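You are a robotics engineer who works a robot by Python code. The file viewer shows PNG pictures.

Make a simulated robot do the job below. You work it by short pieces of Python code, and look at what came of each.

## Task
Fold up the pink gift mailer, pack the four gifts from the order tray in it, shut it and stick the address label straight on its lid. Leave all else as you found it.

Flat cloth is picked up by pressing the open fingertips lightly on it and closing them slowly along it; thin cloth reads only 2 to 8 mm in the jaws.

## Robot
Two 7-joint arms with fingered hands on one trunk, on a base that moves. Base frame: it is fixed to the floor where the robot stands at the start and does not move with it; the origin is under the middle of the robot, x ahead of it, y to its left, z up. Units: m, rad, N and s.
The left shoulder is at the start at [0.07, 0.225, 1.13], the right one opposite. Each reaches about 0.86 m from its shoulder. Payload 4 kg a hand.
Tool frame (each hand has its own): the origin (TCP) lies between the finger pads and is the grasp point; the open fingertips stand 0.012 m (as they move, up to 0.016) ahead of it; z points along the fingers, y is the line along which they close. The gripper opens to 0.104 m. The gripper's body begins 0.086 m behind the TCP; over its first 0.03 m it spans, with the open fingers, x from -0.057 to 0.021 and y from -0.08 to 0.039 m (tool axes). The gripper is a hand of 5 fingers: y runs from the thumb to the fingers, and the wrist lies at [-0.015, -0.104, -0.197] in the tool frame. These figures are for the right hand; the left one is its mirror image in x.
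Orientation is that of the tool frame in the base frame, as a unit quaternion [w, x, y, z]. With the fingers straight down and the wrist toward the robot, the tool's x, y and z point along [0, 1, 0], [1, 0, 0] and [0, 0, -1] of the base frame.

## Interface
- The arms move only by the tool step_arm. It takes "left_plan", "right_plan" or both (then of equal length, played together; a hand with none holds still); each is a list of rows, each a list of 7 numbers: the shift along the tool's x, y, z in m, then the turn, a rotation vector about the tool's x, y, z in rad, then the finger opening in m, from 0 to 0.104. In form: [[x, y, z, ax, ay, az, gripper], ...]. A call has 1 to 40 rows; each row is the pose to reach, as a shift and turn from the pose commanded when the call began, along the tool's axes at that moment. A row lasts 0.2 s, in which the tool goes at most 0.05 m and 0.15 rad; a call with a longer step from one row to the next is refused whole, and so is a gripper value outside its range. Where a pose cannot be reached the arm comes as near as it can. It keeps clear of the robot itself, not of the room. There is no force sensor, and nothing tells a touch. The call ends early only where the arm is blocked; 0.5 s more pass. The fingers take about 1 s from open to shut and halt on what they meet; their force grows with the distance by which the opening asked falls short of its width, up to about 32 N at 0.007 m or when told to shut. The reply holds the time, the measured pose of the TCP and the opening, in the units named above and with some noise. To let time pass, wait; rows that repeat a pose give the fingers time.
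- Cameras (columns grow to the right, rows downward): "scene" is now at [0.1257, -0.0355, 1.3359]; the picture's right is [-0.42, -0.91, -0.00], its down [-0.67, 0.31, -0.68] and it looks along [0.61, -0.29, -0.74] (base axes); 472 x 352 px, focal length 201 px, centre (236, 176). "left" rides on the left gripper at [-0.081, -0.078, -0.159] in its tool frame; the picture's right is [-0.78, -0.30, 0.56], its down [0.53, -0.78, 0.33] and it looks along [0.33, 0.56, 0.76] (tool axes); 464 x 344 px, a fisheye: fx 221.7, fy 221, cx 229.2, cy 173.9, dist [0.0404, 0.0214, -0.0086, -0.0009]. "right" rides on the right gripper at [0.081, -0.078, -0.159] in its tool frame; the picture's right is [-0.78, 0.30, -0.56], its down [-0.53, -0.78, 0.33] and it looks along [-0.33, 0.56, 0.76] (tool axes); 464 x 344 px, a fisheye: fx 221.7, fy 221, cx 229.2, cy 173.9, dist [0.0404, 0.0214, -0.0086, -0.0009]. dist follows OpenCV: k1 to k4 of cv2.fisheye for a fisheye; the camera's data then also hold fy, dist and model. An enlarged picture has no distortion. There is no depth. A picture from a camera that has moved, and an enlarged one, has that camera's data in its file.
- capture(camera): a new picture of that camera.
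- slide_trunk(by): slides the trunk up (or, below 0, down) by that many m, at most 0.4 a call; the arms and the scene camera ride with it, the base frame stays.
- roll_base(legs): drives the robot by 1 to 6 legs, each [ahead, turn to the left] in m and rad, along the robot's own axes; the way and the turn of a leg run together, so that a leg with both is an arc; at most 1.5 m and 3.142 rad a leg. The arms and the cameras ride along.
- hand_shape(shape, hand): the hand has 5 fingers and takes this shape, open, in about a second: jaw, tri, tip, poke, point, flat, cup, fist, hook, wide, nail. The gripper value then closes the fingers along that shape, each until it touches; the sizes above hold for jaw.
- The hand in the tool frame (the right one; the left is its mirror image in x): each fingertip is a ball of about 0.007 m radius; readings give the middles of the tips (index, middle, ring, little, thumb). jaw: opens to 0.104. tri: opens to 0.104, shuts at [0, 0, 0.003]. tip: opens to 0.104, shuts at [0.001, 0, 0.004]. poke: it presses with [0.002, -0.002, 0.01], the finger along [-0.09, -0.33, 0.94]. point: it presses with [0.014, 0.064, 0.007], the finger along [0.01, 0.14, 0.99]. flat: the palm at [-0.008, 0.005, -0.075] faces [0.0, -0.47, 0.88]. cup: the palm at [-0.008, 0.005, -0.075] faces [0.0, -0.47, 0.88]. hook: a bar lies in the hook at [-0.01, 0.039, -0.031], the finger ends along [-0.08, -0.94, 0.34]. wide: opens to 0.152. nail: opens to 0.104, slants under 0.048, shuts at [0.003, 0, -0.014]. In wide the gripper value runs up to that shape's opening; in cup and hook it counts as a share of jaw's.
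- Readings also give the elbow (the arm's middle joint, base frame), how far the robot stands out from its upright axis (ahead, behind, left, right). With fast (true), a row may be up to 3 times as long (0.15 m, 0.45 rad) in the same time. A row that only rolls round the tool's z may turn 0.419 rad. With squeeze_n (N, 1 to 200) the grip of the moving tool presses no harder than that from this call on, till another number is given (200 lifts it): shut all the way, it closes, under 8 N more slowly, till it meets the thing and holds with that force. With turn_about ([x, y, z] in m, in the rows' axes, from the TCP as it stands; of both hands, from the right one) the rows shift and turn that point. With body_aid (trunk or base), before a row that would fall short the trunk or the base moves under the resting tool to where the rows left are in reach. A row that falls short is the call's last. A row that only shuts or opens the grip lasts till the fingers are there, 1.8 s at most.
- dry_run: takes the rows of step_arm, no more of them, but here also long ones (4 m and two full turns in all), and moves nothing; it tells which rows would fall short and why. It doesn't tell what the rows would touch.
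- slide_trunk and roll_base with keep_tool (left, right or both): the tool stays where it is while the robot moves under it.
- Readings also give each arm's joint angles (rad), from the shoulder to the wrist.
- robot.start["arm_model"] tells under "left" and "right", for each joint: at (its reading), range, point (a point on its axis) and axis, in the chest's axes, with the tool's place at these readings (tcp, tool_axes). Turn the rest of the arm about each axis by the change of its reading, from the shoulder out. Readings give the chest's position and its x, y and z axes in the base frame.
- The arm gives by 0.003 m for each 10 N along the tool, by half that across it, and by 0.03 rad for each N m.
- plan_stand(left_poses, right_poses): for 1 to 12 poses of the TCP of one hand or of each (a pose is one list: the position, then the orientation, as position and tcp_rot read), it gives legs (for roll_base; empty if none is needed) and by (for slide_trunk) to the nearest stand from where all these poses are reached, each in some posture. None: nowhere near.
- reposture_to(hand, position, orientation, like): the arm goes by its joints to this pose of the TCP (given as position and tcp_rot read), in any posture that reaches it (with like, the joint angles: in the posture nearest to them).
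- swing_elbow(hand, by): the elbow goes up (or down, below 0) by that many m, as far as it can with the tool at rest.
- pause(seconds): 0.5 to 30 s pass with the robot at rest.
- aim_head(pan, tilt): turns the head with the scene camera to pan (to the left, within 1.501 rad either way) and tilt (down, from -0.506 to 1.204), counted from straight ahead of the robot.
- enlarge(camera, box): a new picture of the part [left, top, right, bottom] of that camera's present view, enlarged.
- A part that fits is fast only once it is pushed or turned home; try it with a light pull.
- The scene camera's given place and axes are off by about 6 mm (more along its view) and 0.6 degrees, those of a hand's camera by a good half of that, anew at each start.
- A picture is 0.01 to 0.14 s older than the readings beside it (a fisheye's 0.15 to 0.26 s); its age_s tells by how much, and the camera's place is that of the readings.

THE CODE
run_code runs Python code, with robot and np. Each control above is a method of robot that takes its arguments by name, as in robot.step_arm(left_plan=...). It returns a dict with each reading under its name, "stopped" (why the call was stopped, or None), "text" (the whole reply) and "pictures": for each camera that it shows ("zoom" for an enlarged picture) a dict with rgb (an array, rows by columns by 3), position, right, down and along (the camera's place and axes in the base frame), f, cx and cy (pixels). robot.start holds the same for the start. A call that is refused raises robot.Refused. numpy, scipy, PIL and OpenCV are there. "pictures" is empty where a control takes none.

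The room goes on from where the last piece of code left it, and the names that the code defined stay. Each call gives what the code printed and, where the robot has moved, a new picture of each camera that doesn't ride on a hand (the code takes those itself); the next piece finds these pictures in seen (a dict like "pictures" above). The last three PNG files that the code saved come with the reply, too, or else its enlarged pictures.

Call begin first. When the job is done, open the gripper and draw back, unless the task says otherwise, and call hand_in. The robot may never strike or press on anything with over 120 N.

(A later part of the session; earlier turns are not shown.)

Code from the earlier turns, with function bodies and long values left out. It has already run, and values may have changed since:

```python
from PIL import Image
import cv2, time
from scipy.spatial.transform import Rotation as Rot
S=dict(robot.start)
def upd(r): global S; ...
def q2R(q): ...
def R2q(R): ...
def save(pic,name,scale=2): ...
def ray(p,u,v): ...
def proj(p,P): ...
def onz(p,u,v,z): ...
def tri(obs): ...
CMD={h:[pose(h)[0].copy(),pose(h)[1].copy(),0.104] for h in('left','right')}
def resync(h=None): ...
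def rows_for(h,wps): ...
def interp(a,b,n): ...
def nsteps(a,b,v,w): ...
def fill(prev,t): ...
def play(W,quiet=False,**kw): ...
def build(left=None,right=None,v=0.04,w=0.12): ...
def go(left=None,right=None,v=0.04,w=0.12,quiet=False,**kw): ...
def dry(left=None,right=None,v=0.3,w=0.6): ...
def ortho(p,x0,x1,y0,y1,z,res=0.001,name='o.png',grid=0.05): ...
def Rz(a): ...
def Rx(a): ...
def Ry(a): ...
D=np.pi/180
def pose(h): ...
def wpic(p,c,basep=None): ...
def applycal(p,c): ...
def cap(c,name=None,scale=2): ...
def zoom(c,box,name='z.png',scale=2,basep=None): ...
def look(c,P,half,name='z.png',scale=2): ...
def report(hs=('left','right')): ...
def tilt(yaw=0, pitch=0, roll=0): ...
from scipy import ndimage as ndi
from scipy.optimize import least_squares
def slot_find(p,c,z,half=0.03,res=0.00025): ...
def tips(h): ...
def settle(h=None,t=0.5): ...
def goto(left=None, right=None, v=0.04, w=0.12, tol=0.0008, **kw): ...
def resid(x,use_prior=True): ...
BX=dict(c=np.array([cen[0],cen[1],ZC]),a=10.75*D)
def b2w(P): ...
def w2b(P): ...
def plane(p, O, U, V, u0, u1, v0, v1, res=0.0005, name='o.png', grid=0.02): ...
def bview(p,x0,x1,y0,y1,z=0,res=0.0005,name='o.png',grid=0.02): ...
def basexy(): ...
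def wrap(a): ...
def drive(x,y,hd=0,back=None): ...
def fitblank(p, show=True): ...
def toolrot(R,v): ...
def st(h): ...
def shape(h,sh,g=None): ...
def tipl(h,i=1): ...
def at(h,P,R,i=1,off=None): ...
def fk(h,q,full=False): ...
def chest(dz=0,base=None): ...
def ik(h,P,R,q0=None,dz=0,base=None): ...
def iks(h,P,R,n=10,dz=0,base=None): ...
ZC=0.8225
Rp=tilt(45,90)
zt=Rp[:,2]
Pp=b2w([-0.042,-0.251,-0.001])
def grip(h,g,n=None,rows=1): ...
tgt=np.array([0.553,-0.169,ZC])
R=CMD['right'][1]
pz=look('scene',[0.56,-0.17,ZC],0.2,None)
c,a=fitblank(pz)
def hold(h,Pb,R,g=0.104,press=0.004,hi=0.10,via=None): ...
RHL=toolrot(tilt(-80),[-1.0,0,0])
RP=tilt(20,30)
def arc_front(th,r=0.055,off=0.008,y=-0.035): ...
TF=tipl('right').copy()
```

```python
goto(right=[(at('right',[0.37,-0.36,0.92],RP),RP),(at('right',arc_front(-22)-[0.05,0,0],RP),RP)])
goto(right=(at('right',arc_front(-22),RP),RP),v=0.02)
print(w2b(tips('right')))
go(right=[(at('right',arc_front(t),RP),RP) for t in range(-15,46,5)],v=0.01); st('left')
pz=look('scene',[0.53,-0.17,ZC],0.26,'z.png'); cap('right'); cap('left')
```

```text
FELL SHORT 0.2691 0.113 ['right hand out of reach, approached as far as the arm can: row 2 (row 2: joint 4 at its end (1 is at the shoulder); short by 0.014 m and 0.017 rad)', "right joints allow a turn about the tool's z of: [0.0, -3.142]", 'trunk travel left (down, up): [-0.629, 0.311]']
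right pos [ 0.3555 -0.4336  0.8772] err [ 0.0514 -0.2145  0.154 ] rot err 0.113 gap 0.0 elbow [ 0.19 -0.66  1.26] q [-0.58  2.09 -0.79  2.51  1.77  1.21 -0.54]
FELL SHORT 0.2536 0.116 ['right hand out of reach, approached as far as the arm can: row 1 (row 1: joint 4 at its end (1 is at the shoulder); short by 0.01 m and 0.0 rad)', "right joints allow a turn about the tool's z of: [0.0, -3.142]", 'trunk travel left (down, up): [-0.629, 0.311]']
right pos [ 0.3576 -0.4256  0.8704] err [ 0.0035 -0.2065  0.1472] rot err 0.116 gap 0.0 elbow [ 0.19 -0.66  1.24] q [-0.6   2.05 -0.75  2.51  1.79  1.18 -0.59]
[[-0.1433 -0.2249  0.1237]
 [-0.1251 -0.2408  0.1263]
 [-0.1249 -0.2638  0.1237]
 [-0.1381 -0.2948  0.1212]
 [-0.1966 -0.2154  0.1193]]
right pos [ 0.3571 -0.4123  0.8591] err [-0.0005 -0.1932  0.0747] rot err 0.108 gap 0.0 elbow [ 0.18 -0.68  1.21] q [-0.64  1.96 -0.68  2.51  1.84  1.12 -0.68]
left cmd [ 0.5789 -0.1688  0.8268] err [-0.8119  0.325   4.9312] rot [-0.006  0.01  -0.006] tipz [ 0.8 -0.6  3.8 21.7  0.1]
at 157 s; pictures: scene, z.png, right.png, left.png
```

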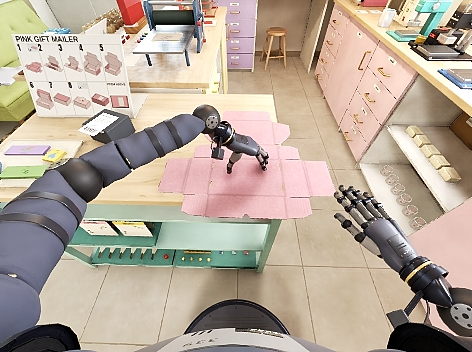

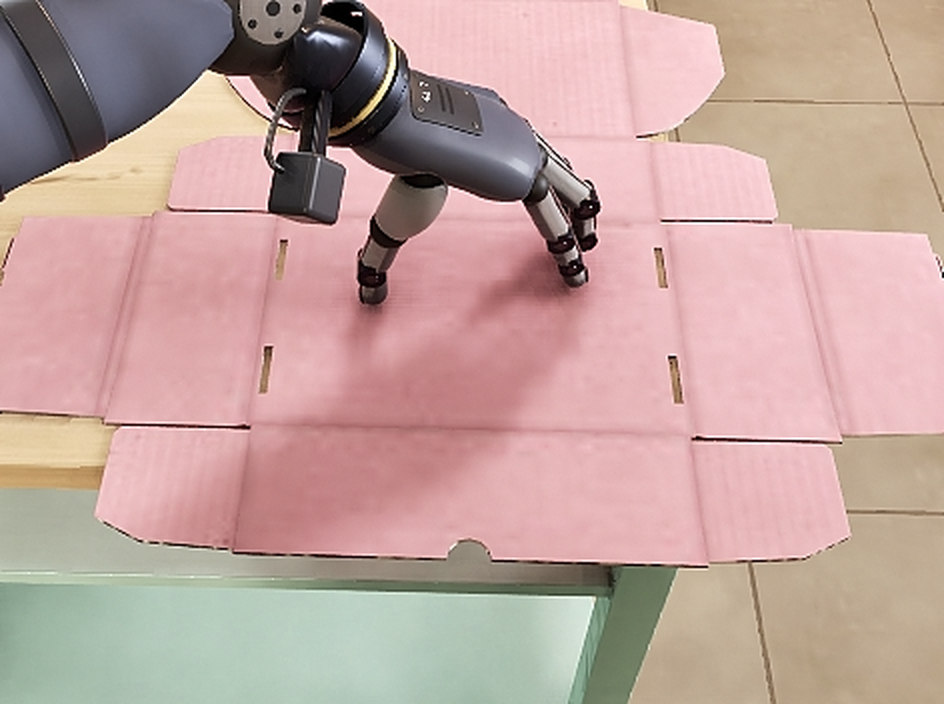

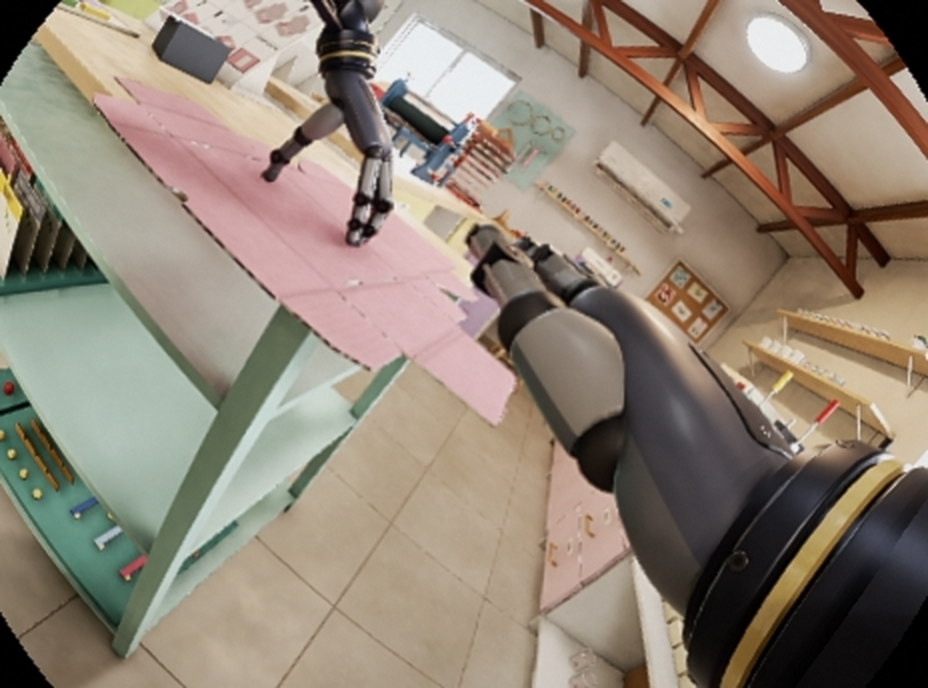

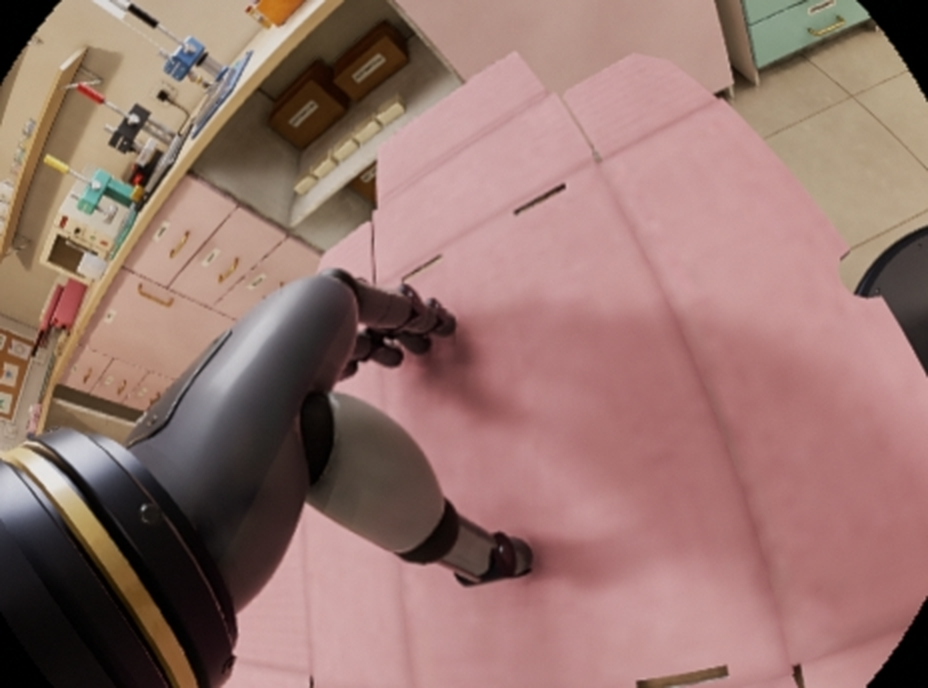

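```python
class Abort(Exception): pass
def notes(t): return [l for l in t.split('\n') if not any(l.startswith(k) for k in('clock','left_','right_','trunk travel','robot x','stands out','chest','head pan','left joints allow','right joints allow','left fingertips','right fingertips'))]
def play(W,quiet=False,check=True,**kw):
    n=len(next(iter(W.values()))); i=0
    while i<n:
        m=min(40,n-i)
        args={h+'_plan':rows_for(h,W[h][i:i+m]) for h in W}
        if check:
            d=robot.dry_run(**args)
            if 'every row is in reach' not in d['text']: raise Abort('DRY: '+str(notes(d['text'])))
        r=upd(robot.step_arm(**args,**kw)); nt=notes(r['text'])
        if r['stopped'] or any('short' in l or 'out of reach' in l for l in nt):
            report(W.keys())
            for h in W: resync(h); CMD[h][2]=W[h][i+m-1][2]
            raise Abort('STOP: '+str(r['stopped'])+str(nt))
        if nt: print(nt)
        for h in W: CMD[h]=[W[h][i+m-1][0].copy(),W[h][i+m-1][1].copy(),W[h][i+m-1][2]]
        i+=m
    if not quiet: report(W.keys())
    return True
resync('right')
path=[(at('right',b2w([-0.13,-0.29,0.06]),RP),RP),(at('right',b2w([-0.13,-0.29,-0.05]),RP),RP),(at('right',b2w([-0.17,-0.24,-0.06]),RP),RP),(at('right',b2w([-0.17,-0.035,-0.05]),RP),RP)]
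dry(right=path,v=0.04,w=0.12)
```

```text
every row is in reach
right fingertips at the last pose, as now bent (base frame): [[0.29, -0.294, 0.769], [0.301, -0.316, 0.771], [0.292, -0.337, 0.77], [0.267, -0.361, 0.77], [0.243, -0.265, 0.769]]
at 160 s; pictures: scene
```

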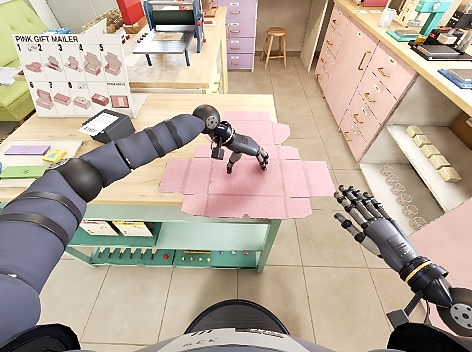

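```python
goto(right=path)
goto(right=(at('right',arc_front(-22),RP),RP),v=0.02)
print(w2b(tips('right')))
go(right=[(at('right',arc_front(t),RP),RP) for t in range(-15,46,5)],v=0.01); st('left')
pz=look('scene',[0.53,-0.17,ZC],0.26,'z.png'); cap('right'); cap('left')
```

```text
right pos [ 0.3079 -0.2198  0.702 ] err [-0.0002 -0.0016 -0.0002] rot err 0.004 gap 0.0 elbow [-0.01 -0.57  0.89] q [-0.47  0.66 -0.87  2.21  2.02  0.73 -1.81]
right pos [ 0.3529 -0.2192  0.723 ] err [-0.0012 -0.0002 -0.0002] rot err 0.004 gap 0.0 elbow [ 0.03 -0.57  0.87] q [-0.33  0.67 -0.86  2.25  2.26  0.77 -1.96]
[[-0.1425 -0.0185 -0.0311]
 [-0.125  -0.0352 -0.0294]
 [-0.1261 -0.0582 -0.031 ]
 [-0.141  -0.0886 -0.0308]
 [-0.1955 -0.0065 -0.0306]]
right pos [ 0.3554 -0.2194  0.7838] err [-0.0022 -0.0003 -0.0006] rot err 0.007 gap 0.0 elbow [ 0.04 -0.57  0.88] q [-0.28  0.7  -0.87  2.44  2.43  0.92 -2.13]
left cmd [ 0.5789 -0.1688  0.8268] err [-0.9823 -1.6374 11.0312] rot [ 0.009  0.017 -0.004] tipz [ 6.   4.7  9.2 27.3  6.5]
at 176 s; pictures: scene, z.png, right.png, left.png
```

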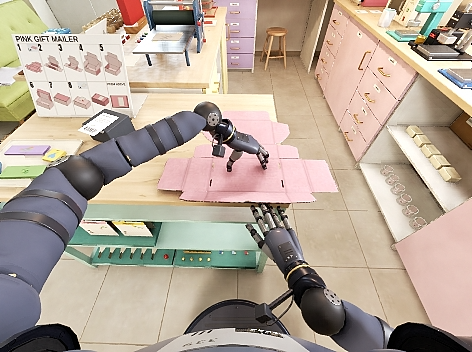

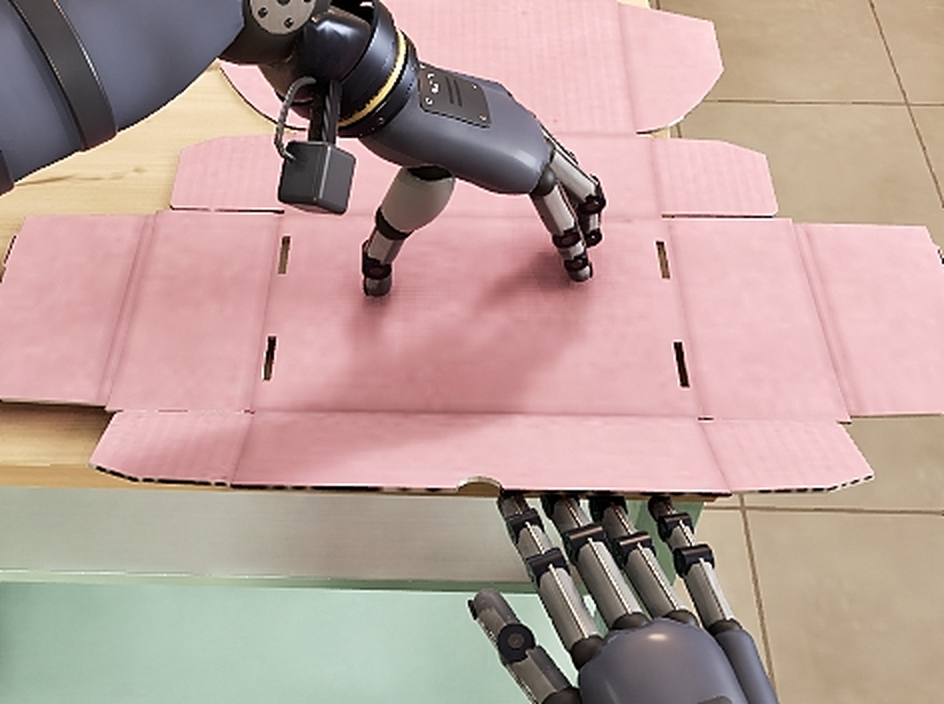

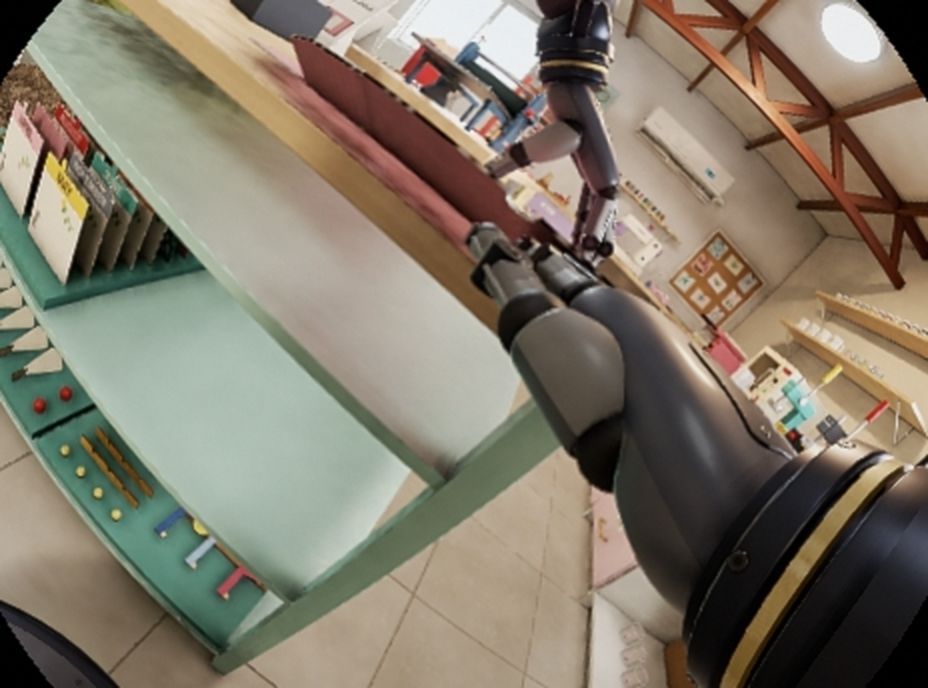

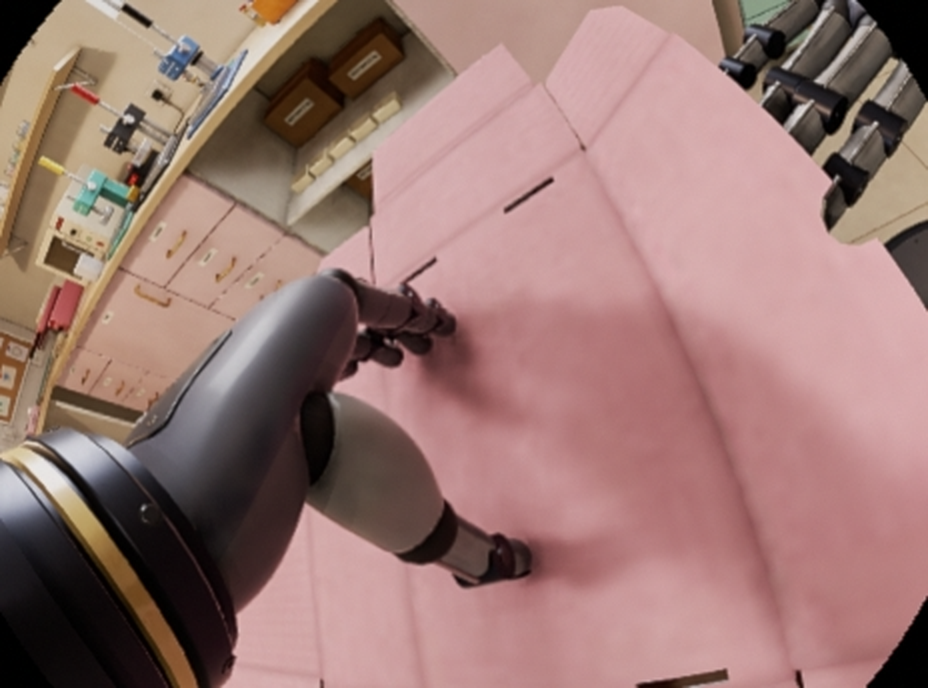

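```python
print(S['text']); print(w2b(tips('right')))
pr=look('right',b2w([-0.09,0.1,0.02]),0.13,'z1.png')
pl=look('left',b2w([-0.08,-0.12,0.02]),0.08,'z2.png')
ps=look('scene',b2w([-0.08,-0.12,0.02]),0.08,'z3.png')
```

```text
clock: 173.4
left_position: [0.4909, -0.3493, 0.8378]
left_tcp_rot: [0.005, 0.996, -0.085, 0.008]
left_finger_gap: 0.0915
left_shape: jaw
left_fingertips: [[-0.006, 0.0588, 0.0027], [0.0111, 0.0591, 0.0043], [0.0269, 0.0599, 0.0001], [0.0427, 0.0559, -0.0178], [-0.0005, -0.0573, 0.0013]]
left_joint angles: [1.201, 0.333, -1.307, 1.361, 1.511, -1.042, -0.545]
left_elbow: [0.4118, 0.0457, 1.0256]
right_position: [0.2646, -0.3231, 0.7838]
right_tcp_rot: [0.179, 0.679, 0.688, 0.183]
right_finger_gap: 0.0
right_shape: flat
right_fingertips: [[0.0111, 0.0958, -0.024], [-0.0112, 0.1037, -0.0184], [-0.0331, 0.0959, -0.023], [-0.055, 0.0754, -0.0359], [0.0412, 0.0568, -0.0469]]
right_joint angles: [-0.276, 0.695, -0.871, 2.44, 2.428, 0.922, -2.126]
right_elbow: [-0.1496, -0.551, 0.8764]
right joints allow a turn about the tool's z of: [0.873, -0.698]
trunk travel left (down, up): [-0.629, 0.311]
robot x, y, heading: [-0.0284, -0.1465, -0.305]
stands out: [0.623, 0.27, 0.39, 0.502]
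chest position: [-0.0317, -0.1453, 1.1338]
chest axes: [[0.9538, -0.3006, 0.0017], [0.3006, 0.9538, 0.0003], [-0.0017, 0.0002, 1.0]]
head pan, tilt: [0.0, 0.901]
[[-0.1397 -0.0188  0.0296]
 [-0.1228 -0.0362  0.0286]
 [-0.1235 -0.0599  0.0287]
 [-0.1384 -0.089   0.0297]
 [-0.1927 -0.0067  0.0303]]
at 181 s; pictures: z1.png, z2.png, z3.png
```

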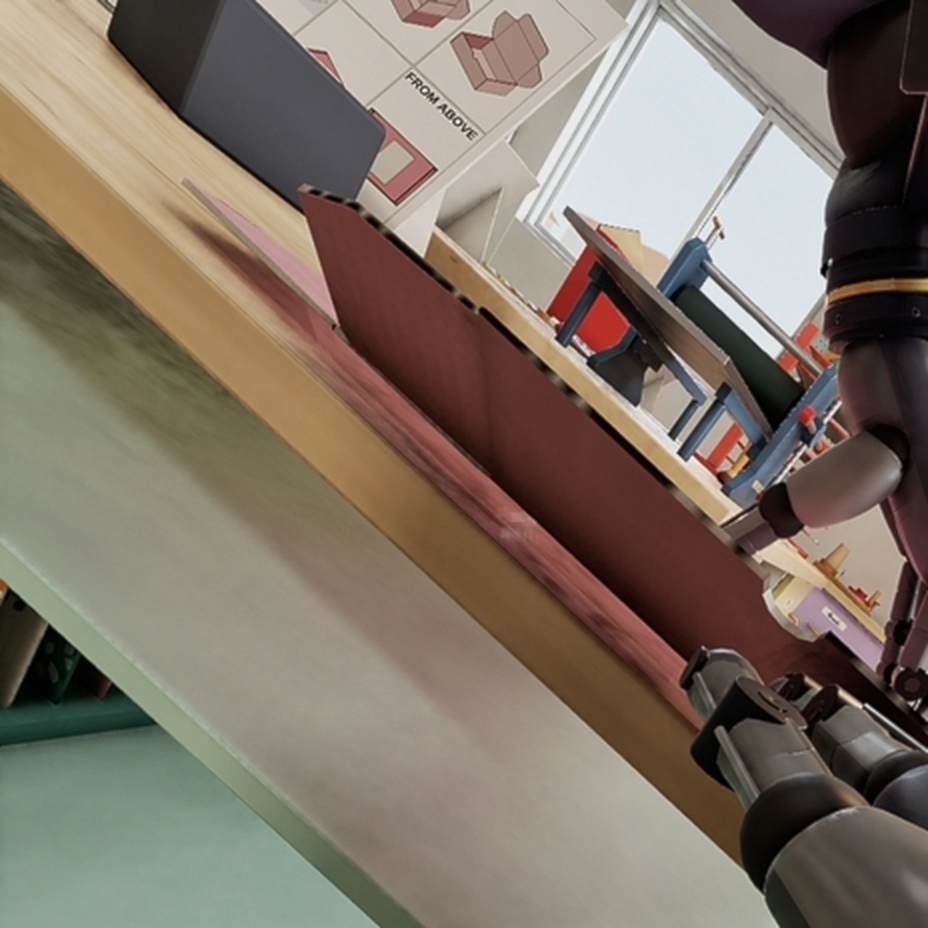

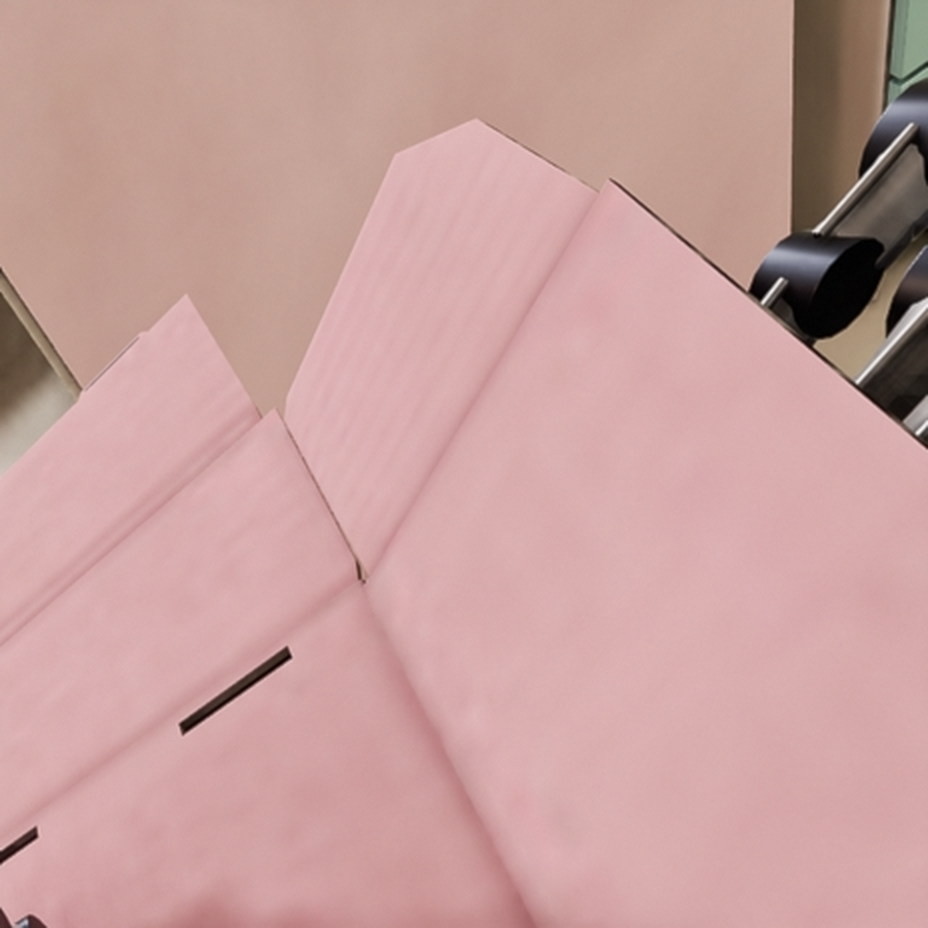

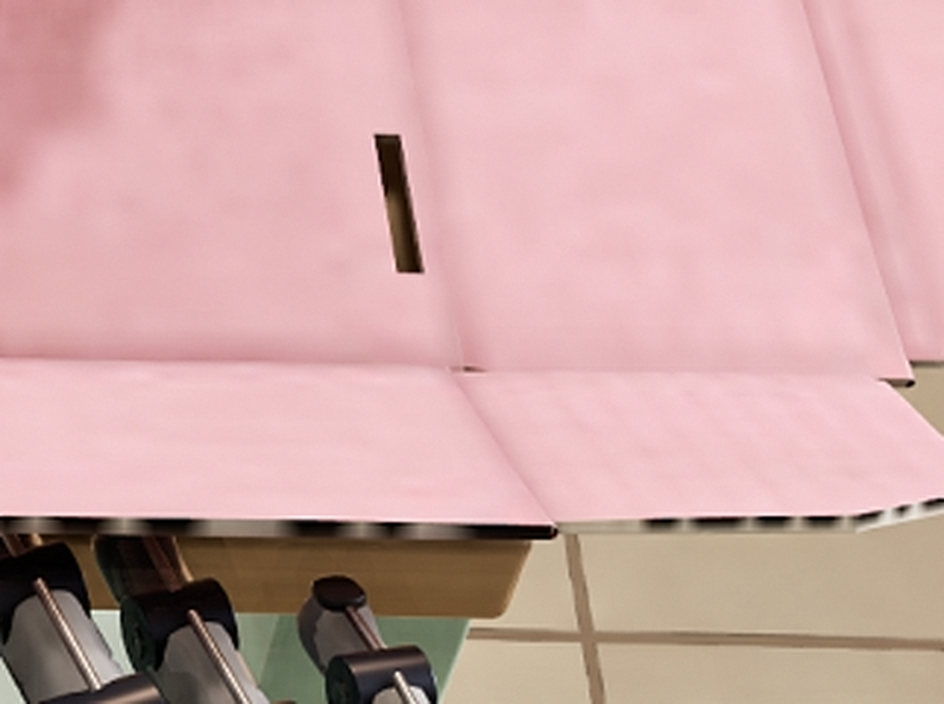

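```python
for k in range(3):
    go(left=(CMD['left'][0]-[0,0,0.002],),quiet=True); st('left')
go(right=[(at('right',arc_front(t,r=0.057),RP),RP) for t in range(50,96,5)],v=0.01); st('left'); print(w2b(tips('right')))
pz=look('scene',[0.53,-0.17,ZC],0.26,'z.png'); pl=look('left',b2w([-0.06,-0.12,0.02]),0.1,'z2.png')
```

```text
left cmd [ 0.5789 -0.1688  0.8248] err [-0.5189 -0.5259  9.4312] rot [-0.003  0.014 -0.002] tipz [ 3.1  1.8  6.2 24.3  2. ]
left cmd [ 0.5789 -0.1688  0.8228] err [-0.5777 -0.9693 11.1312] rot [0.002 0.011 0.002] tipz [ 2.5  1.8  5.5 23.5  2. ]
left cmd [ 0.5789 -0.1688  0.8208] err [-0.1406 -0.3957 12.4312] rot [-0.011  0.015  0.   ] tipz [ 2.6  1.4  5.7 23.7  0.6]
right pos [ 0.3975 -0.2209  0.8105] err [-0.0022  0.0002 -0.0001] rot err 0.007 gap 0.0 elbow [ 0.09 -0.58  0.88] q [-0.1   0.7  -0.84  2.46  2.64  0.99 -2.21]
left cmd [ 0.5789 -0.1688  0.8208] err [ 0.0485 -0.3306 12.2312] rot [-0.007  0.016 -0.002] tipz [ 2.2  0.9  5.3 23.4  0.6]
[[-0.0986 -0.019   0.0568]
 [-0.0792 -0.0354  0.066 ]
 [-0.0826 -0.0591  0.0527]
 [-0.0968 -0.0891  0.0572]
 [-0.1517 -0.0072  0.0569]]
at 193 s; pictures: scene, z.png, z2.png
```

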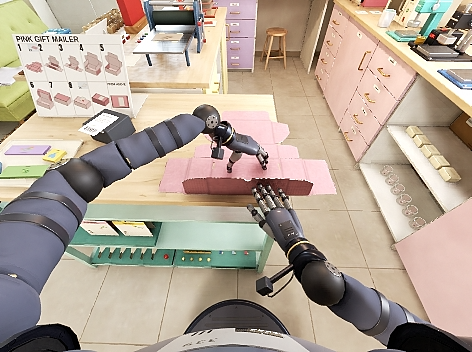

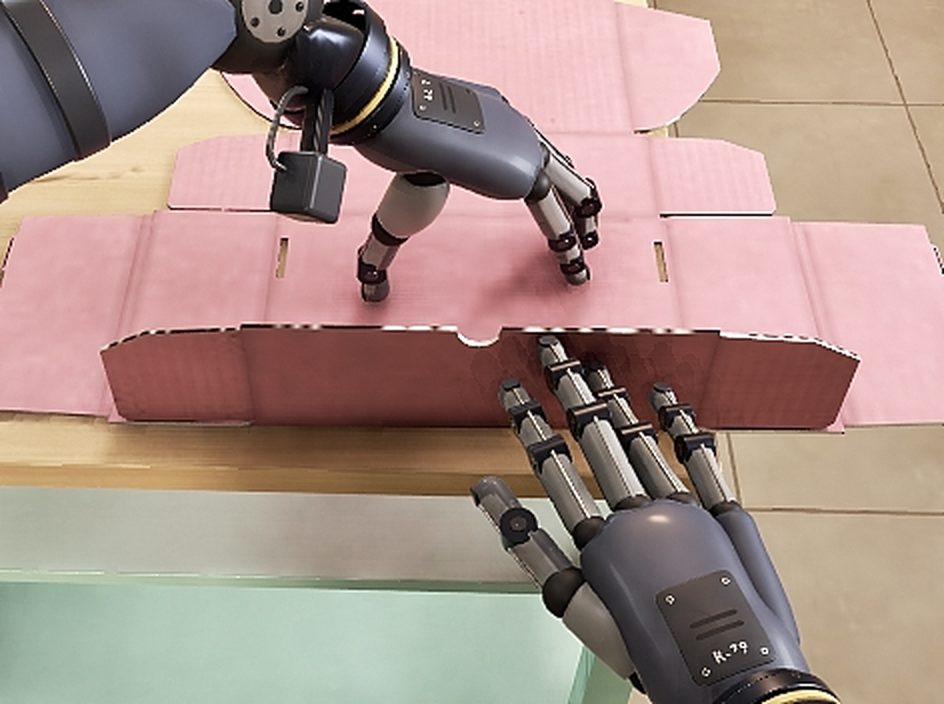

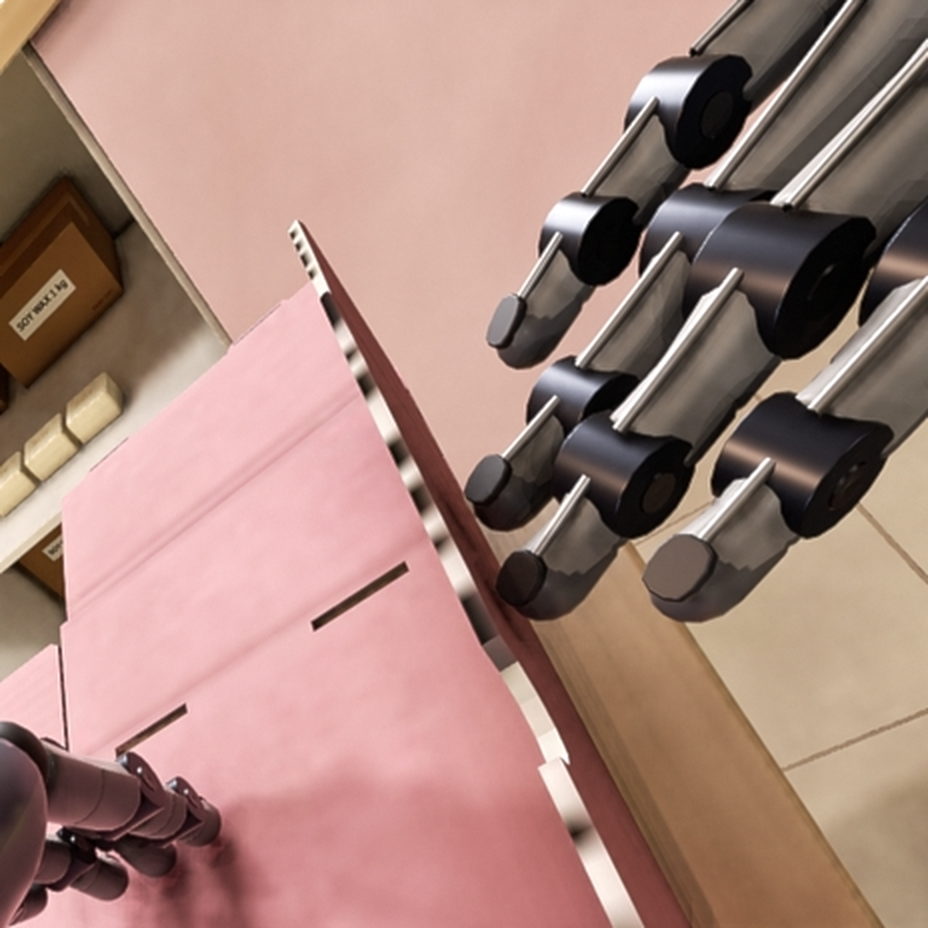

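```python
ANG=dict(F=0,B=0,FL=0,FR=0,BL=0,BR=0,L=0,R=0,L2=0,R2=0,L3=0,R3=0,lid=0,WL=0,WR=0,T=0)
PAN={} # name: parent, hinge point, axis, outline (mm, flat)
def addp(n,par,hp,ax,out): PAN[n]=(par,np.array([*hp,-1.0])/1000,np.array([*ax,0.]),np.c_[np.array(out,float),np.zeros(len(out))]/1000)
addp('base',None,(0,0),(1,0),[(-76,-118),(-76,118),(76,118),(76,-118)])
addp('F','base',(-76,0),(0,1),[(-76,-115.5),(-151,-115.5),(-151,115.5),(-76,115.5)])
addp('B','base',(76,0),(0,-1),[(76,-115.5),(151,-115.5),(151,115.5),(76,115.5)])
addp('lid','B',(151,0),(0,-1),[(151,-107),(298,-107),(298,107),(151,107)])
addp('T','lid',(298,0),(0,-1),[(298,-101),(352,-100),(362,-93),(366,-80),(366,80),(362,93),(352,100),(298,101)])
for s,n in((1,'L'),(-1,'R')):
    for sx,m in((-1,'F'),(1,'B')):
        addp(m+n,m,(0,s*115.5),(s,0),[(sx*x,s*y) for x,y in[(80,115.5),(80,184),(83,187),(135,187),(146,165),(149,115.5)]])
    addp(n,'base',(0,s*118),(s,0),[(-78,s*118),(-78,s*194),(78,s*194),(78,s*118)])
    addp(n+'2',n,(0,s*194),(s,0),[(-74,s*194),(-74,s*200),(74,s*200),(74,s*194)])
    addp(n+'3',n+'2',(0,s*200),(s,0),[(-74,s*200),(-71,s*273),(71,s*273),(74,s*200)])
    addp('W'+n,'lid',(0,s*107),(s,0),[(x,s*y) for x,y in[(153,107),(156,122),(166,139),(185,156),(213,172),(268,172),(290,107)]])
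def pT(n,A):
    par,hp,ax,_=PAN[n]
    if par is None: return np.eye(3),np.zeros(3)
    R0,t0=pT(par,A); R=Rot.from_rotvec(ax*A[n]*D).as_matrix()
    return R0@R,R0@(hp-R@hp)+t0
def pp(n,mm,A=None,**kw):
    # work-frame place of a flat-blank point (mm; z above the inner face) on panel n
    A=dict(ANG if A is None else A); A.update(kw); R,t=pT(n,A); m=np.array(mm,float)
    if m.shape[-1]==2: m=np.concatenate([m,np.zeros(m.shape[:-1]+(1,))],-1)
    return b2w((m/1000)@R.T+t)
def overlay(p,name='z.png',scale=2,only=None,**kw):
    im=np.array(Image.fromarray(p['rgb']).resize((int(p['rgb'].shape[1]*scale),int(p['rgb'].shape[0]*scale)),Image.LANCZOS))
    for n in (only or PAN):
        P=pp(n,PAN[n][3]*1000,**kw); P=np.vstack([P,P[:1]])
        Q=np.vstack([P[i]+(P[i+1]-P[i])*np.linspace(0,1,8)[:,None] for i in range(len(P)-1)])
        if (((Q-p['position'])@p['along'])<0.02).any(): continue
        uv=(proj(p,Q)+0.5)*scale-0.5
        cv2.polylines(im,[np.round(uv*16).astype(np.int32)],False,(0,90,255),1,cv2.LINE_AA,4)
    if name: Image.fromarray(im).save(name)
    return im
def fitang(names,obs,scale=2,pose_too=False):
    # obs: (picture, panel, flat point mm, pixel in the saved picture)
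    c0=BX['c'].copy(); a0=BX['a']
    def f(x):
        if pose_too: BX['c']=c0+[x[-3]/1000,x[-2]/1000,0]; BX['a']=a0+x[-1]*D
        out=[]
        for p,n,mm,uv in obs:
            o,d=ray(p,(uv[0]+0.5)/scale-0.5,(uv[1]+0.5)/scale-0.5); P=pp(n,mm,**dict(zip(names,x))); out+=list(((P-o)-d*((P-o)@d))*1000)
        return out
    s=least_squares(f,[ANG[n] for n in names]+([0,0,0] if pose_too else [])); f(s.x)
    ANG.update(dict(zip(names,map(float,s.x)))); print({n:round(ANG[n],1) for n in names},BX['c'],round(BX['a']/D,2),'res',np.linalg.norm(np.reshape(s.fun,(-1,3)),axis=1).round(1))
fitang(['F'],[(pz,'F',(-151,115.5),(243,324)),(pz,'F',(-151,-115.5),(720,330))])
go(right=(CMD['right'][0]+[-0.05,0,0.0],),v=0.01); upd(robot.pause(seconds=2)); st('left')
pz=look('scene',[0.53,-0.17,ZC],0.26,None); overlay(pz,F=70)
```

```text
{'F': 96.7} [ 0.5589 -0.1685  0.8225] -0.98 res [3.6 2.1]
Traceback (most recent call last):
  File "code35", line 49, in <module>
    go(right=(CMD['right'][0]+[-0.05,0,0.0],),v=0.01); upd(robot.pause(seconds=2)); st('left')
    ~~^^^^^^^^^^^^^^^^^^^^^^^^^^^^^^^^^^^^^^^^^^^^^^^
  File "code4", line 48, in go
    return play(build(left,right,v,w),quiet,**kw)
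  File "code31", line 11, in play
    if 'every row is in reach' not in d['text']: raise Abort('DRY: '+str(notes(d['text'])))
                                                 ^^^^^^^^^^^^^^^^^^^^^^^^^^^^^^^^^^^^^^^^^^
Abort: DRY: ["right hand would fall short: row 4, 5 (row 4: the arm would meet the robot's body; short by 0.005 m and 0.0 rad; the last pose is in reach with the trunk moved by 0.05 m; with body_aid the robot looks for a place from which the rows are in reach)"]
at 195 s; pictures: scene
```

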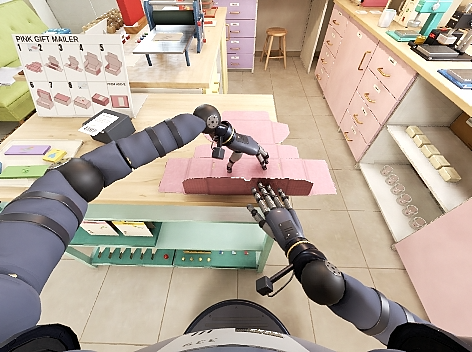

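```python
go(right=[(at('right',arc_front(t,r=0.057),RP,off=TF),RP) for t in range(85,34,-10)],v=0.01); upd(robot.pause(seconds=2)); st('left')
pz=look('scene',[0.53,-0.17,ZC],0.26,None); overlay(pz,F=70)
pl=look('left',b2w([-0.06,-0.12,0.02]),0.1,None); overlay(pl,'z2.png',F=70)
```

```text
right pos [ 0.3506 -0.2184  0.7761] err [-0.0002  0.0005 -0.0012] rot err 0.004 gap 0.0 elbow [ 0.04 -0.57  0.88] q [-0.3   0.7  -0.88  2.42  2.38  0.9  -2.1 ]
left cmd [ 0.5789 -0.1688  0.8208] err [-0.0135 -0.4577 12.4312] rot [-0.011  0.015  0.   ] tipz [ 2.6  1.4  5.7 23.7  0.6]
at 205 s; pictures: scene, z.png, z2.png
```

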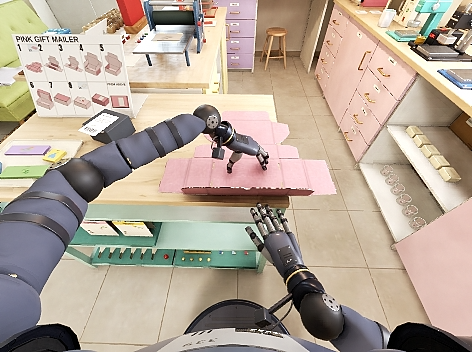

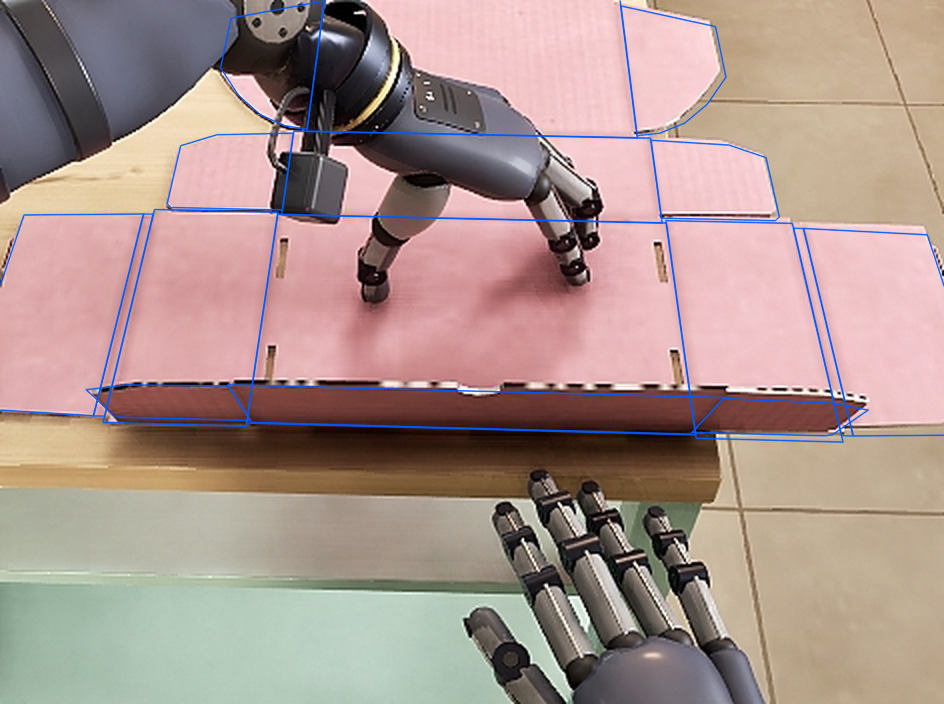

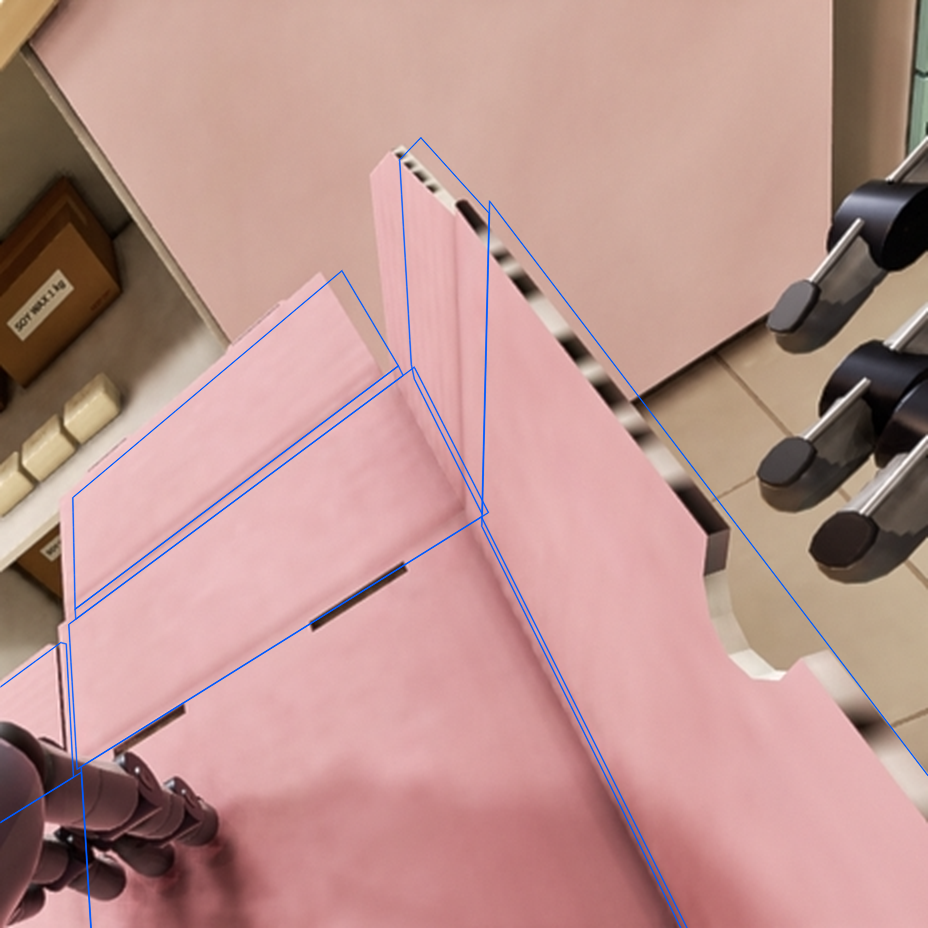

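```python
fitang(['F'],[(pz,'F',(-151,115.5),(230,380)),(pz,'F',(-151,-115.5),(725,385)),(pl,'F',(-151,-115.5),(457,205)),(pl,'base',(-76,-115.5),(465,508)),(pz,'base',(40.4,-111.7),(660,261)),(pz,'base',(40.4,111.7),(282,258))],pose_too=True)
go(right=[(at('right',arc_front(t,r=0.052),RP,off=TF),RP) for t in range(50,117,6)],v=0.01); st('left'); print(w2b(tips('right')))
pz1=look('scene',[0.53,-0.17,ZC],0.2,None); overlay(pz1,'z1.png',F=116)
go(right=[(at('right',arc_front(t,r=0.052),RP,off=TF),RP) for t in range(110,49,-10)],v=0.01); upd(robot.pause(seconds=2))
pz=look('scene',[0.53,-0.17,ZC],0.2,None); overlay(pz,F=90)
pl=look('left',b2w([-0.06,-0.12,0.02]),0.1,None); overlay(pl,'z2.png',F=90)
```

```text
{'F': 72.0} [ 0.5602 -0.1695  0.8225] -0.07 res [1.5 1.5 1.3 4.5 1.2 0.3]
right pos [ 0.4188 -0.2213  0.8025] err [-0.0009  0.0008  0.001 ] rot err 0.008 gap 0.0 elbow [ 0.1  -0.56  0.87] q [-0.06  0.68 -0.82  2.39  2.68  0.95 -2.21]
left cmd [ 0.5789 -0.1688  0.8208] err [-0.1375 -0.7119 12.4312] rot [-0.007  0.016 -0.002] tipz [ 2.4  1.1  5.5 23.6  0.8]
[[-0.079  -0.017   0.0489]
 [-0.0608 -0.033   0.0487]
 [-0.0636 -0.0572  0.0463]
 [-0.0785 -0.0871  0.0493]
 [-0.1318 -0.0042  0.0489]]
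right pos [ 0.3625 -0.2216  0.7845] err [-0.002   0.0004 -0.0014] rot err 0.002 gap 0.0 elbow [ 0.05 -0.57  0.88] q [-0.26  0.7  -0.86  2.44  2.45  0.92 -2.13]
at 219 s; pictures: scene, z1.png, z.png, z2.png
```

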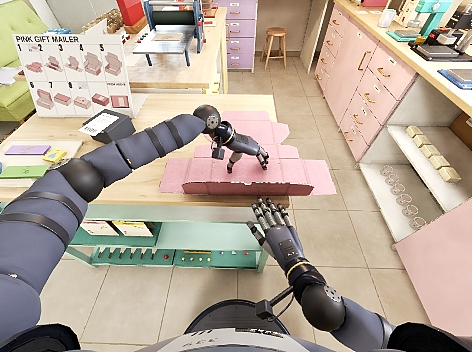

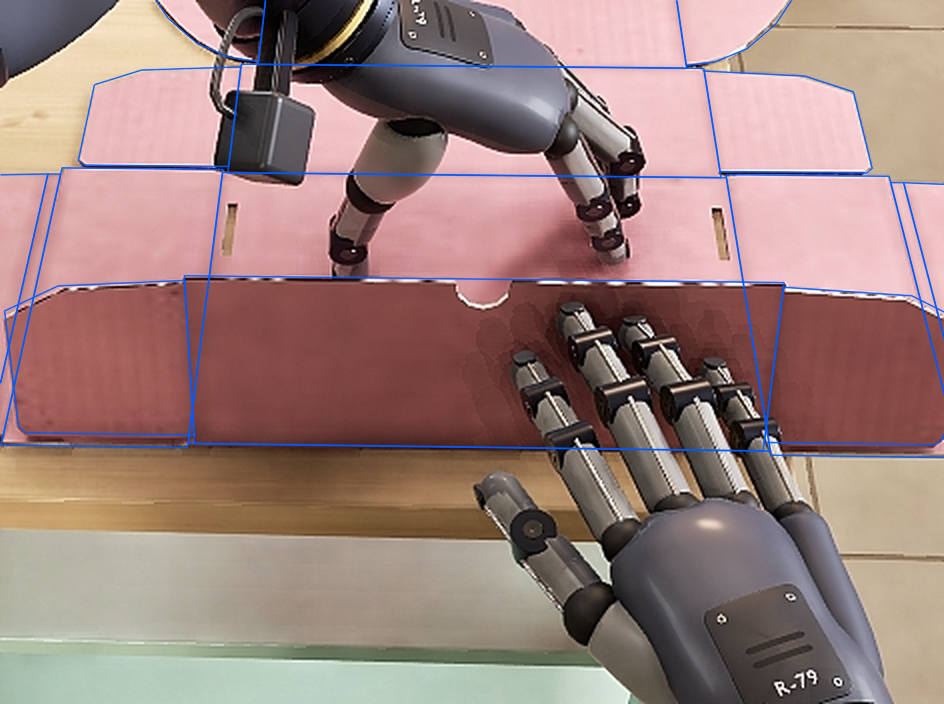

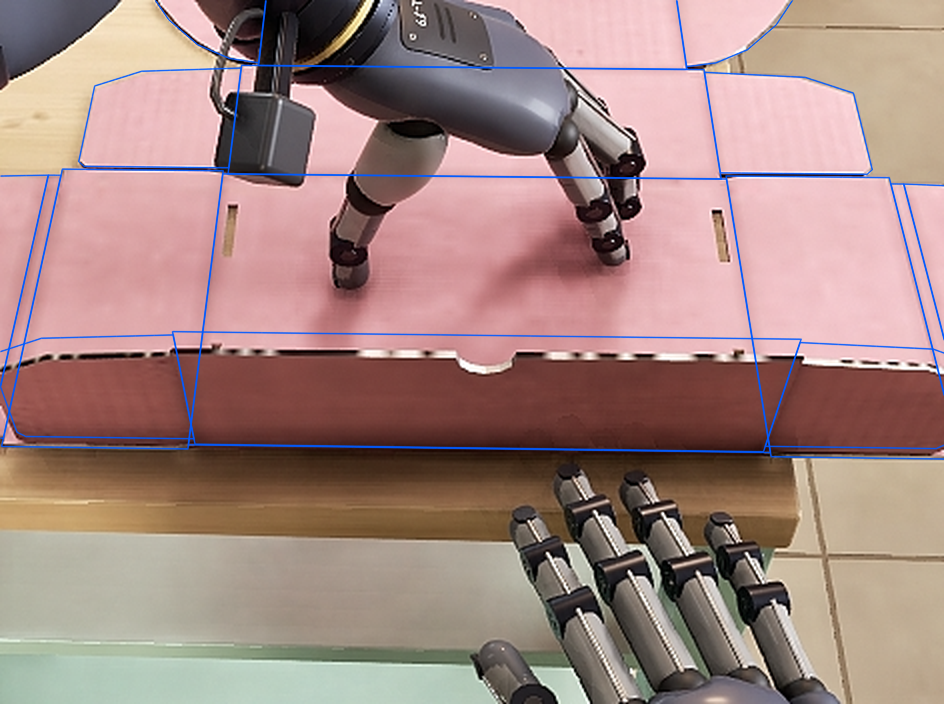

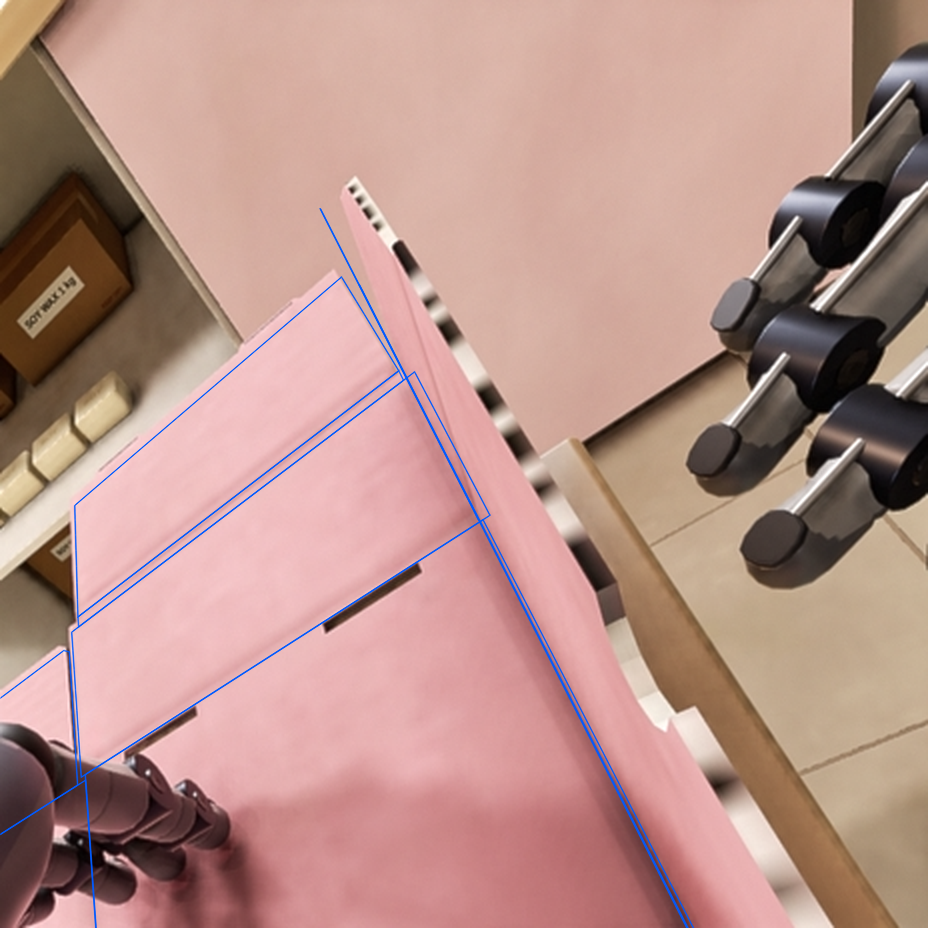

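```python
def edge_angle(p,n,pts,rng,step=0.5,**kw):
    # scan one hinge angle for the best match of an outline edge to the picture's gradients
    g=cv2.GaussianBlur(p['rgb'].astype(np.float32),(0,0),0.8); gx=cv2.Sobel(g,cv2.CV_32F,1,0); gy=cv2.Sobel(g,cv2.CV_32F,0,1); M=np.sqrt((gx**2+gy**2).sum(2))
    Q=np.vstack([np.linspace(a,b,30) for a,b in pts]); sc=[]
    As=np.arange(rng[0],rng[1],step)
    for a in As:
        uv=proj(p,pp(n,Q,**{**kw,kw.get('_h',n):a})); sc.append(ndi.map_coordinates(M,[uv[:,1],uv[:,0]],order=1).mean())
    sc=ndi.gaussian_filter1d(np.array(sc),2); return float(As[np.argmax(sc)])
FE=[((-151,-110,-1),(-151,-15,-1)),((-151,15,-1),(-151,110,-1))]
print('before',edge_angle(pz,'F',FE,(60,130)),'pushed',edge_angle(pz1,'F',FE,(95,130)))
def cyc_front(a,t):
    go(right=[(at('right',arc_front(x,r=0.052),RP,off=TF),RP) for x in list(range(60,a,8))+[a]],v=0.01,quiet=True)
    p1=look('scene',[0.53,-0.17,ZC],0.2,None); upd(robot.pause(seconds=t))
    go(right=[(at('right',arc_front(x,r=0.052),RP,off=TF),RP) for x in list(range(a-8,55,-10))+[55]],v=0.01,quiet=True)
    p2=look('scene',[0.53,-0.17,ZC],0.2,None); upd(robot.pause(seconds=8)); p3=look('scene',[0.53,-0.17,ZC],0.2,None)
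    print('pushed',edge_angle(p1,'F',FE,(a-15,a+15)),'rest',edge_angle(p2,'F',FE,(70,110)),'later',edge_angle(p3,'F',FE,(70,110))); return p3
pz=cyc_front(116,6); overlay(pz,F=90)
```

```text
before 84.5 pushed 114.5
pushed 116.5 rest 91.5 later 91.0
at 244 s; pictures: scene, z.png
```

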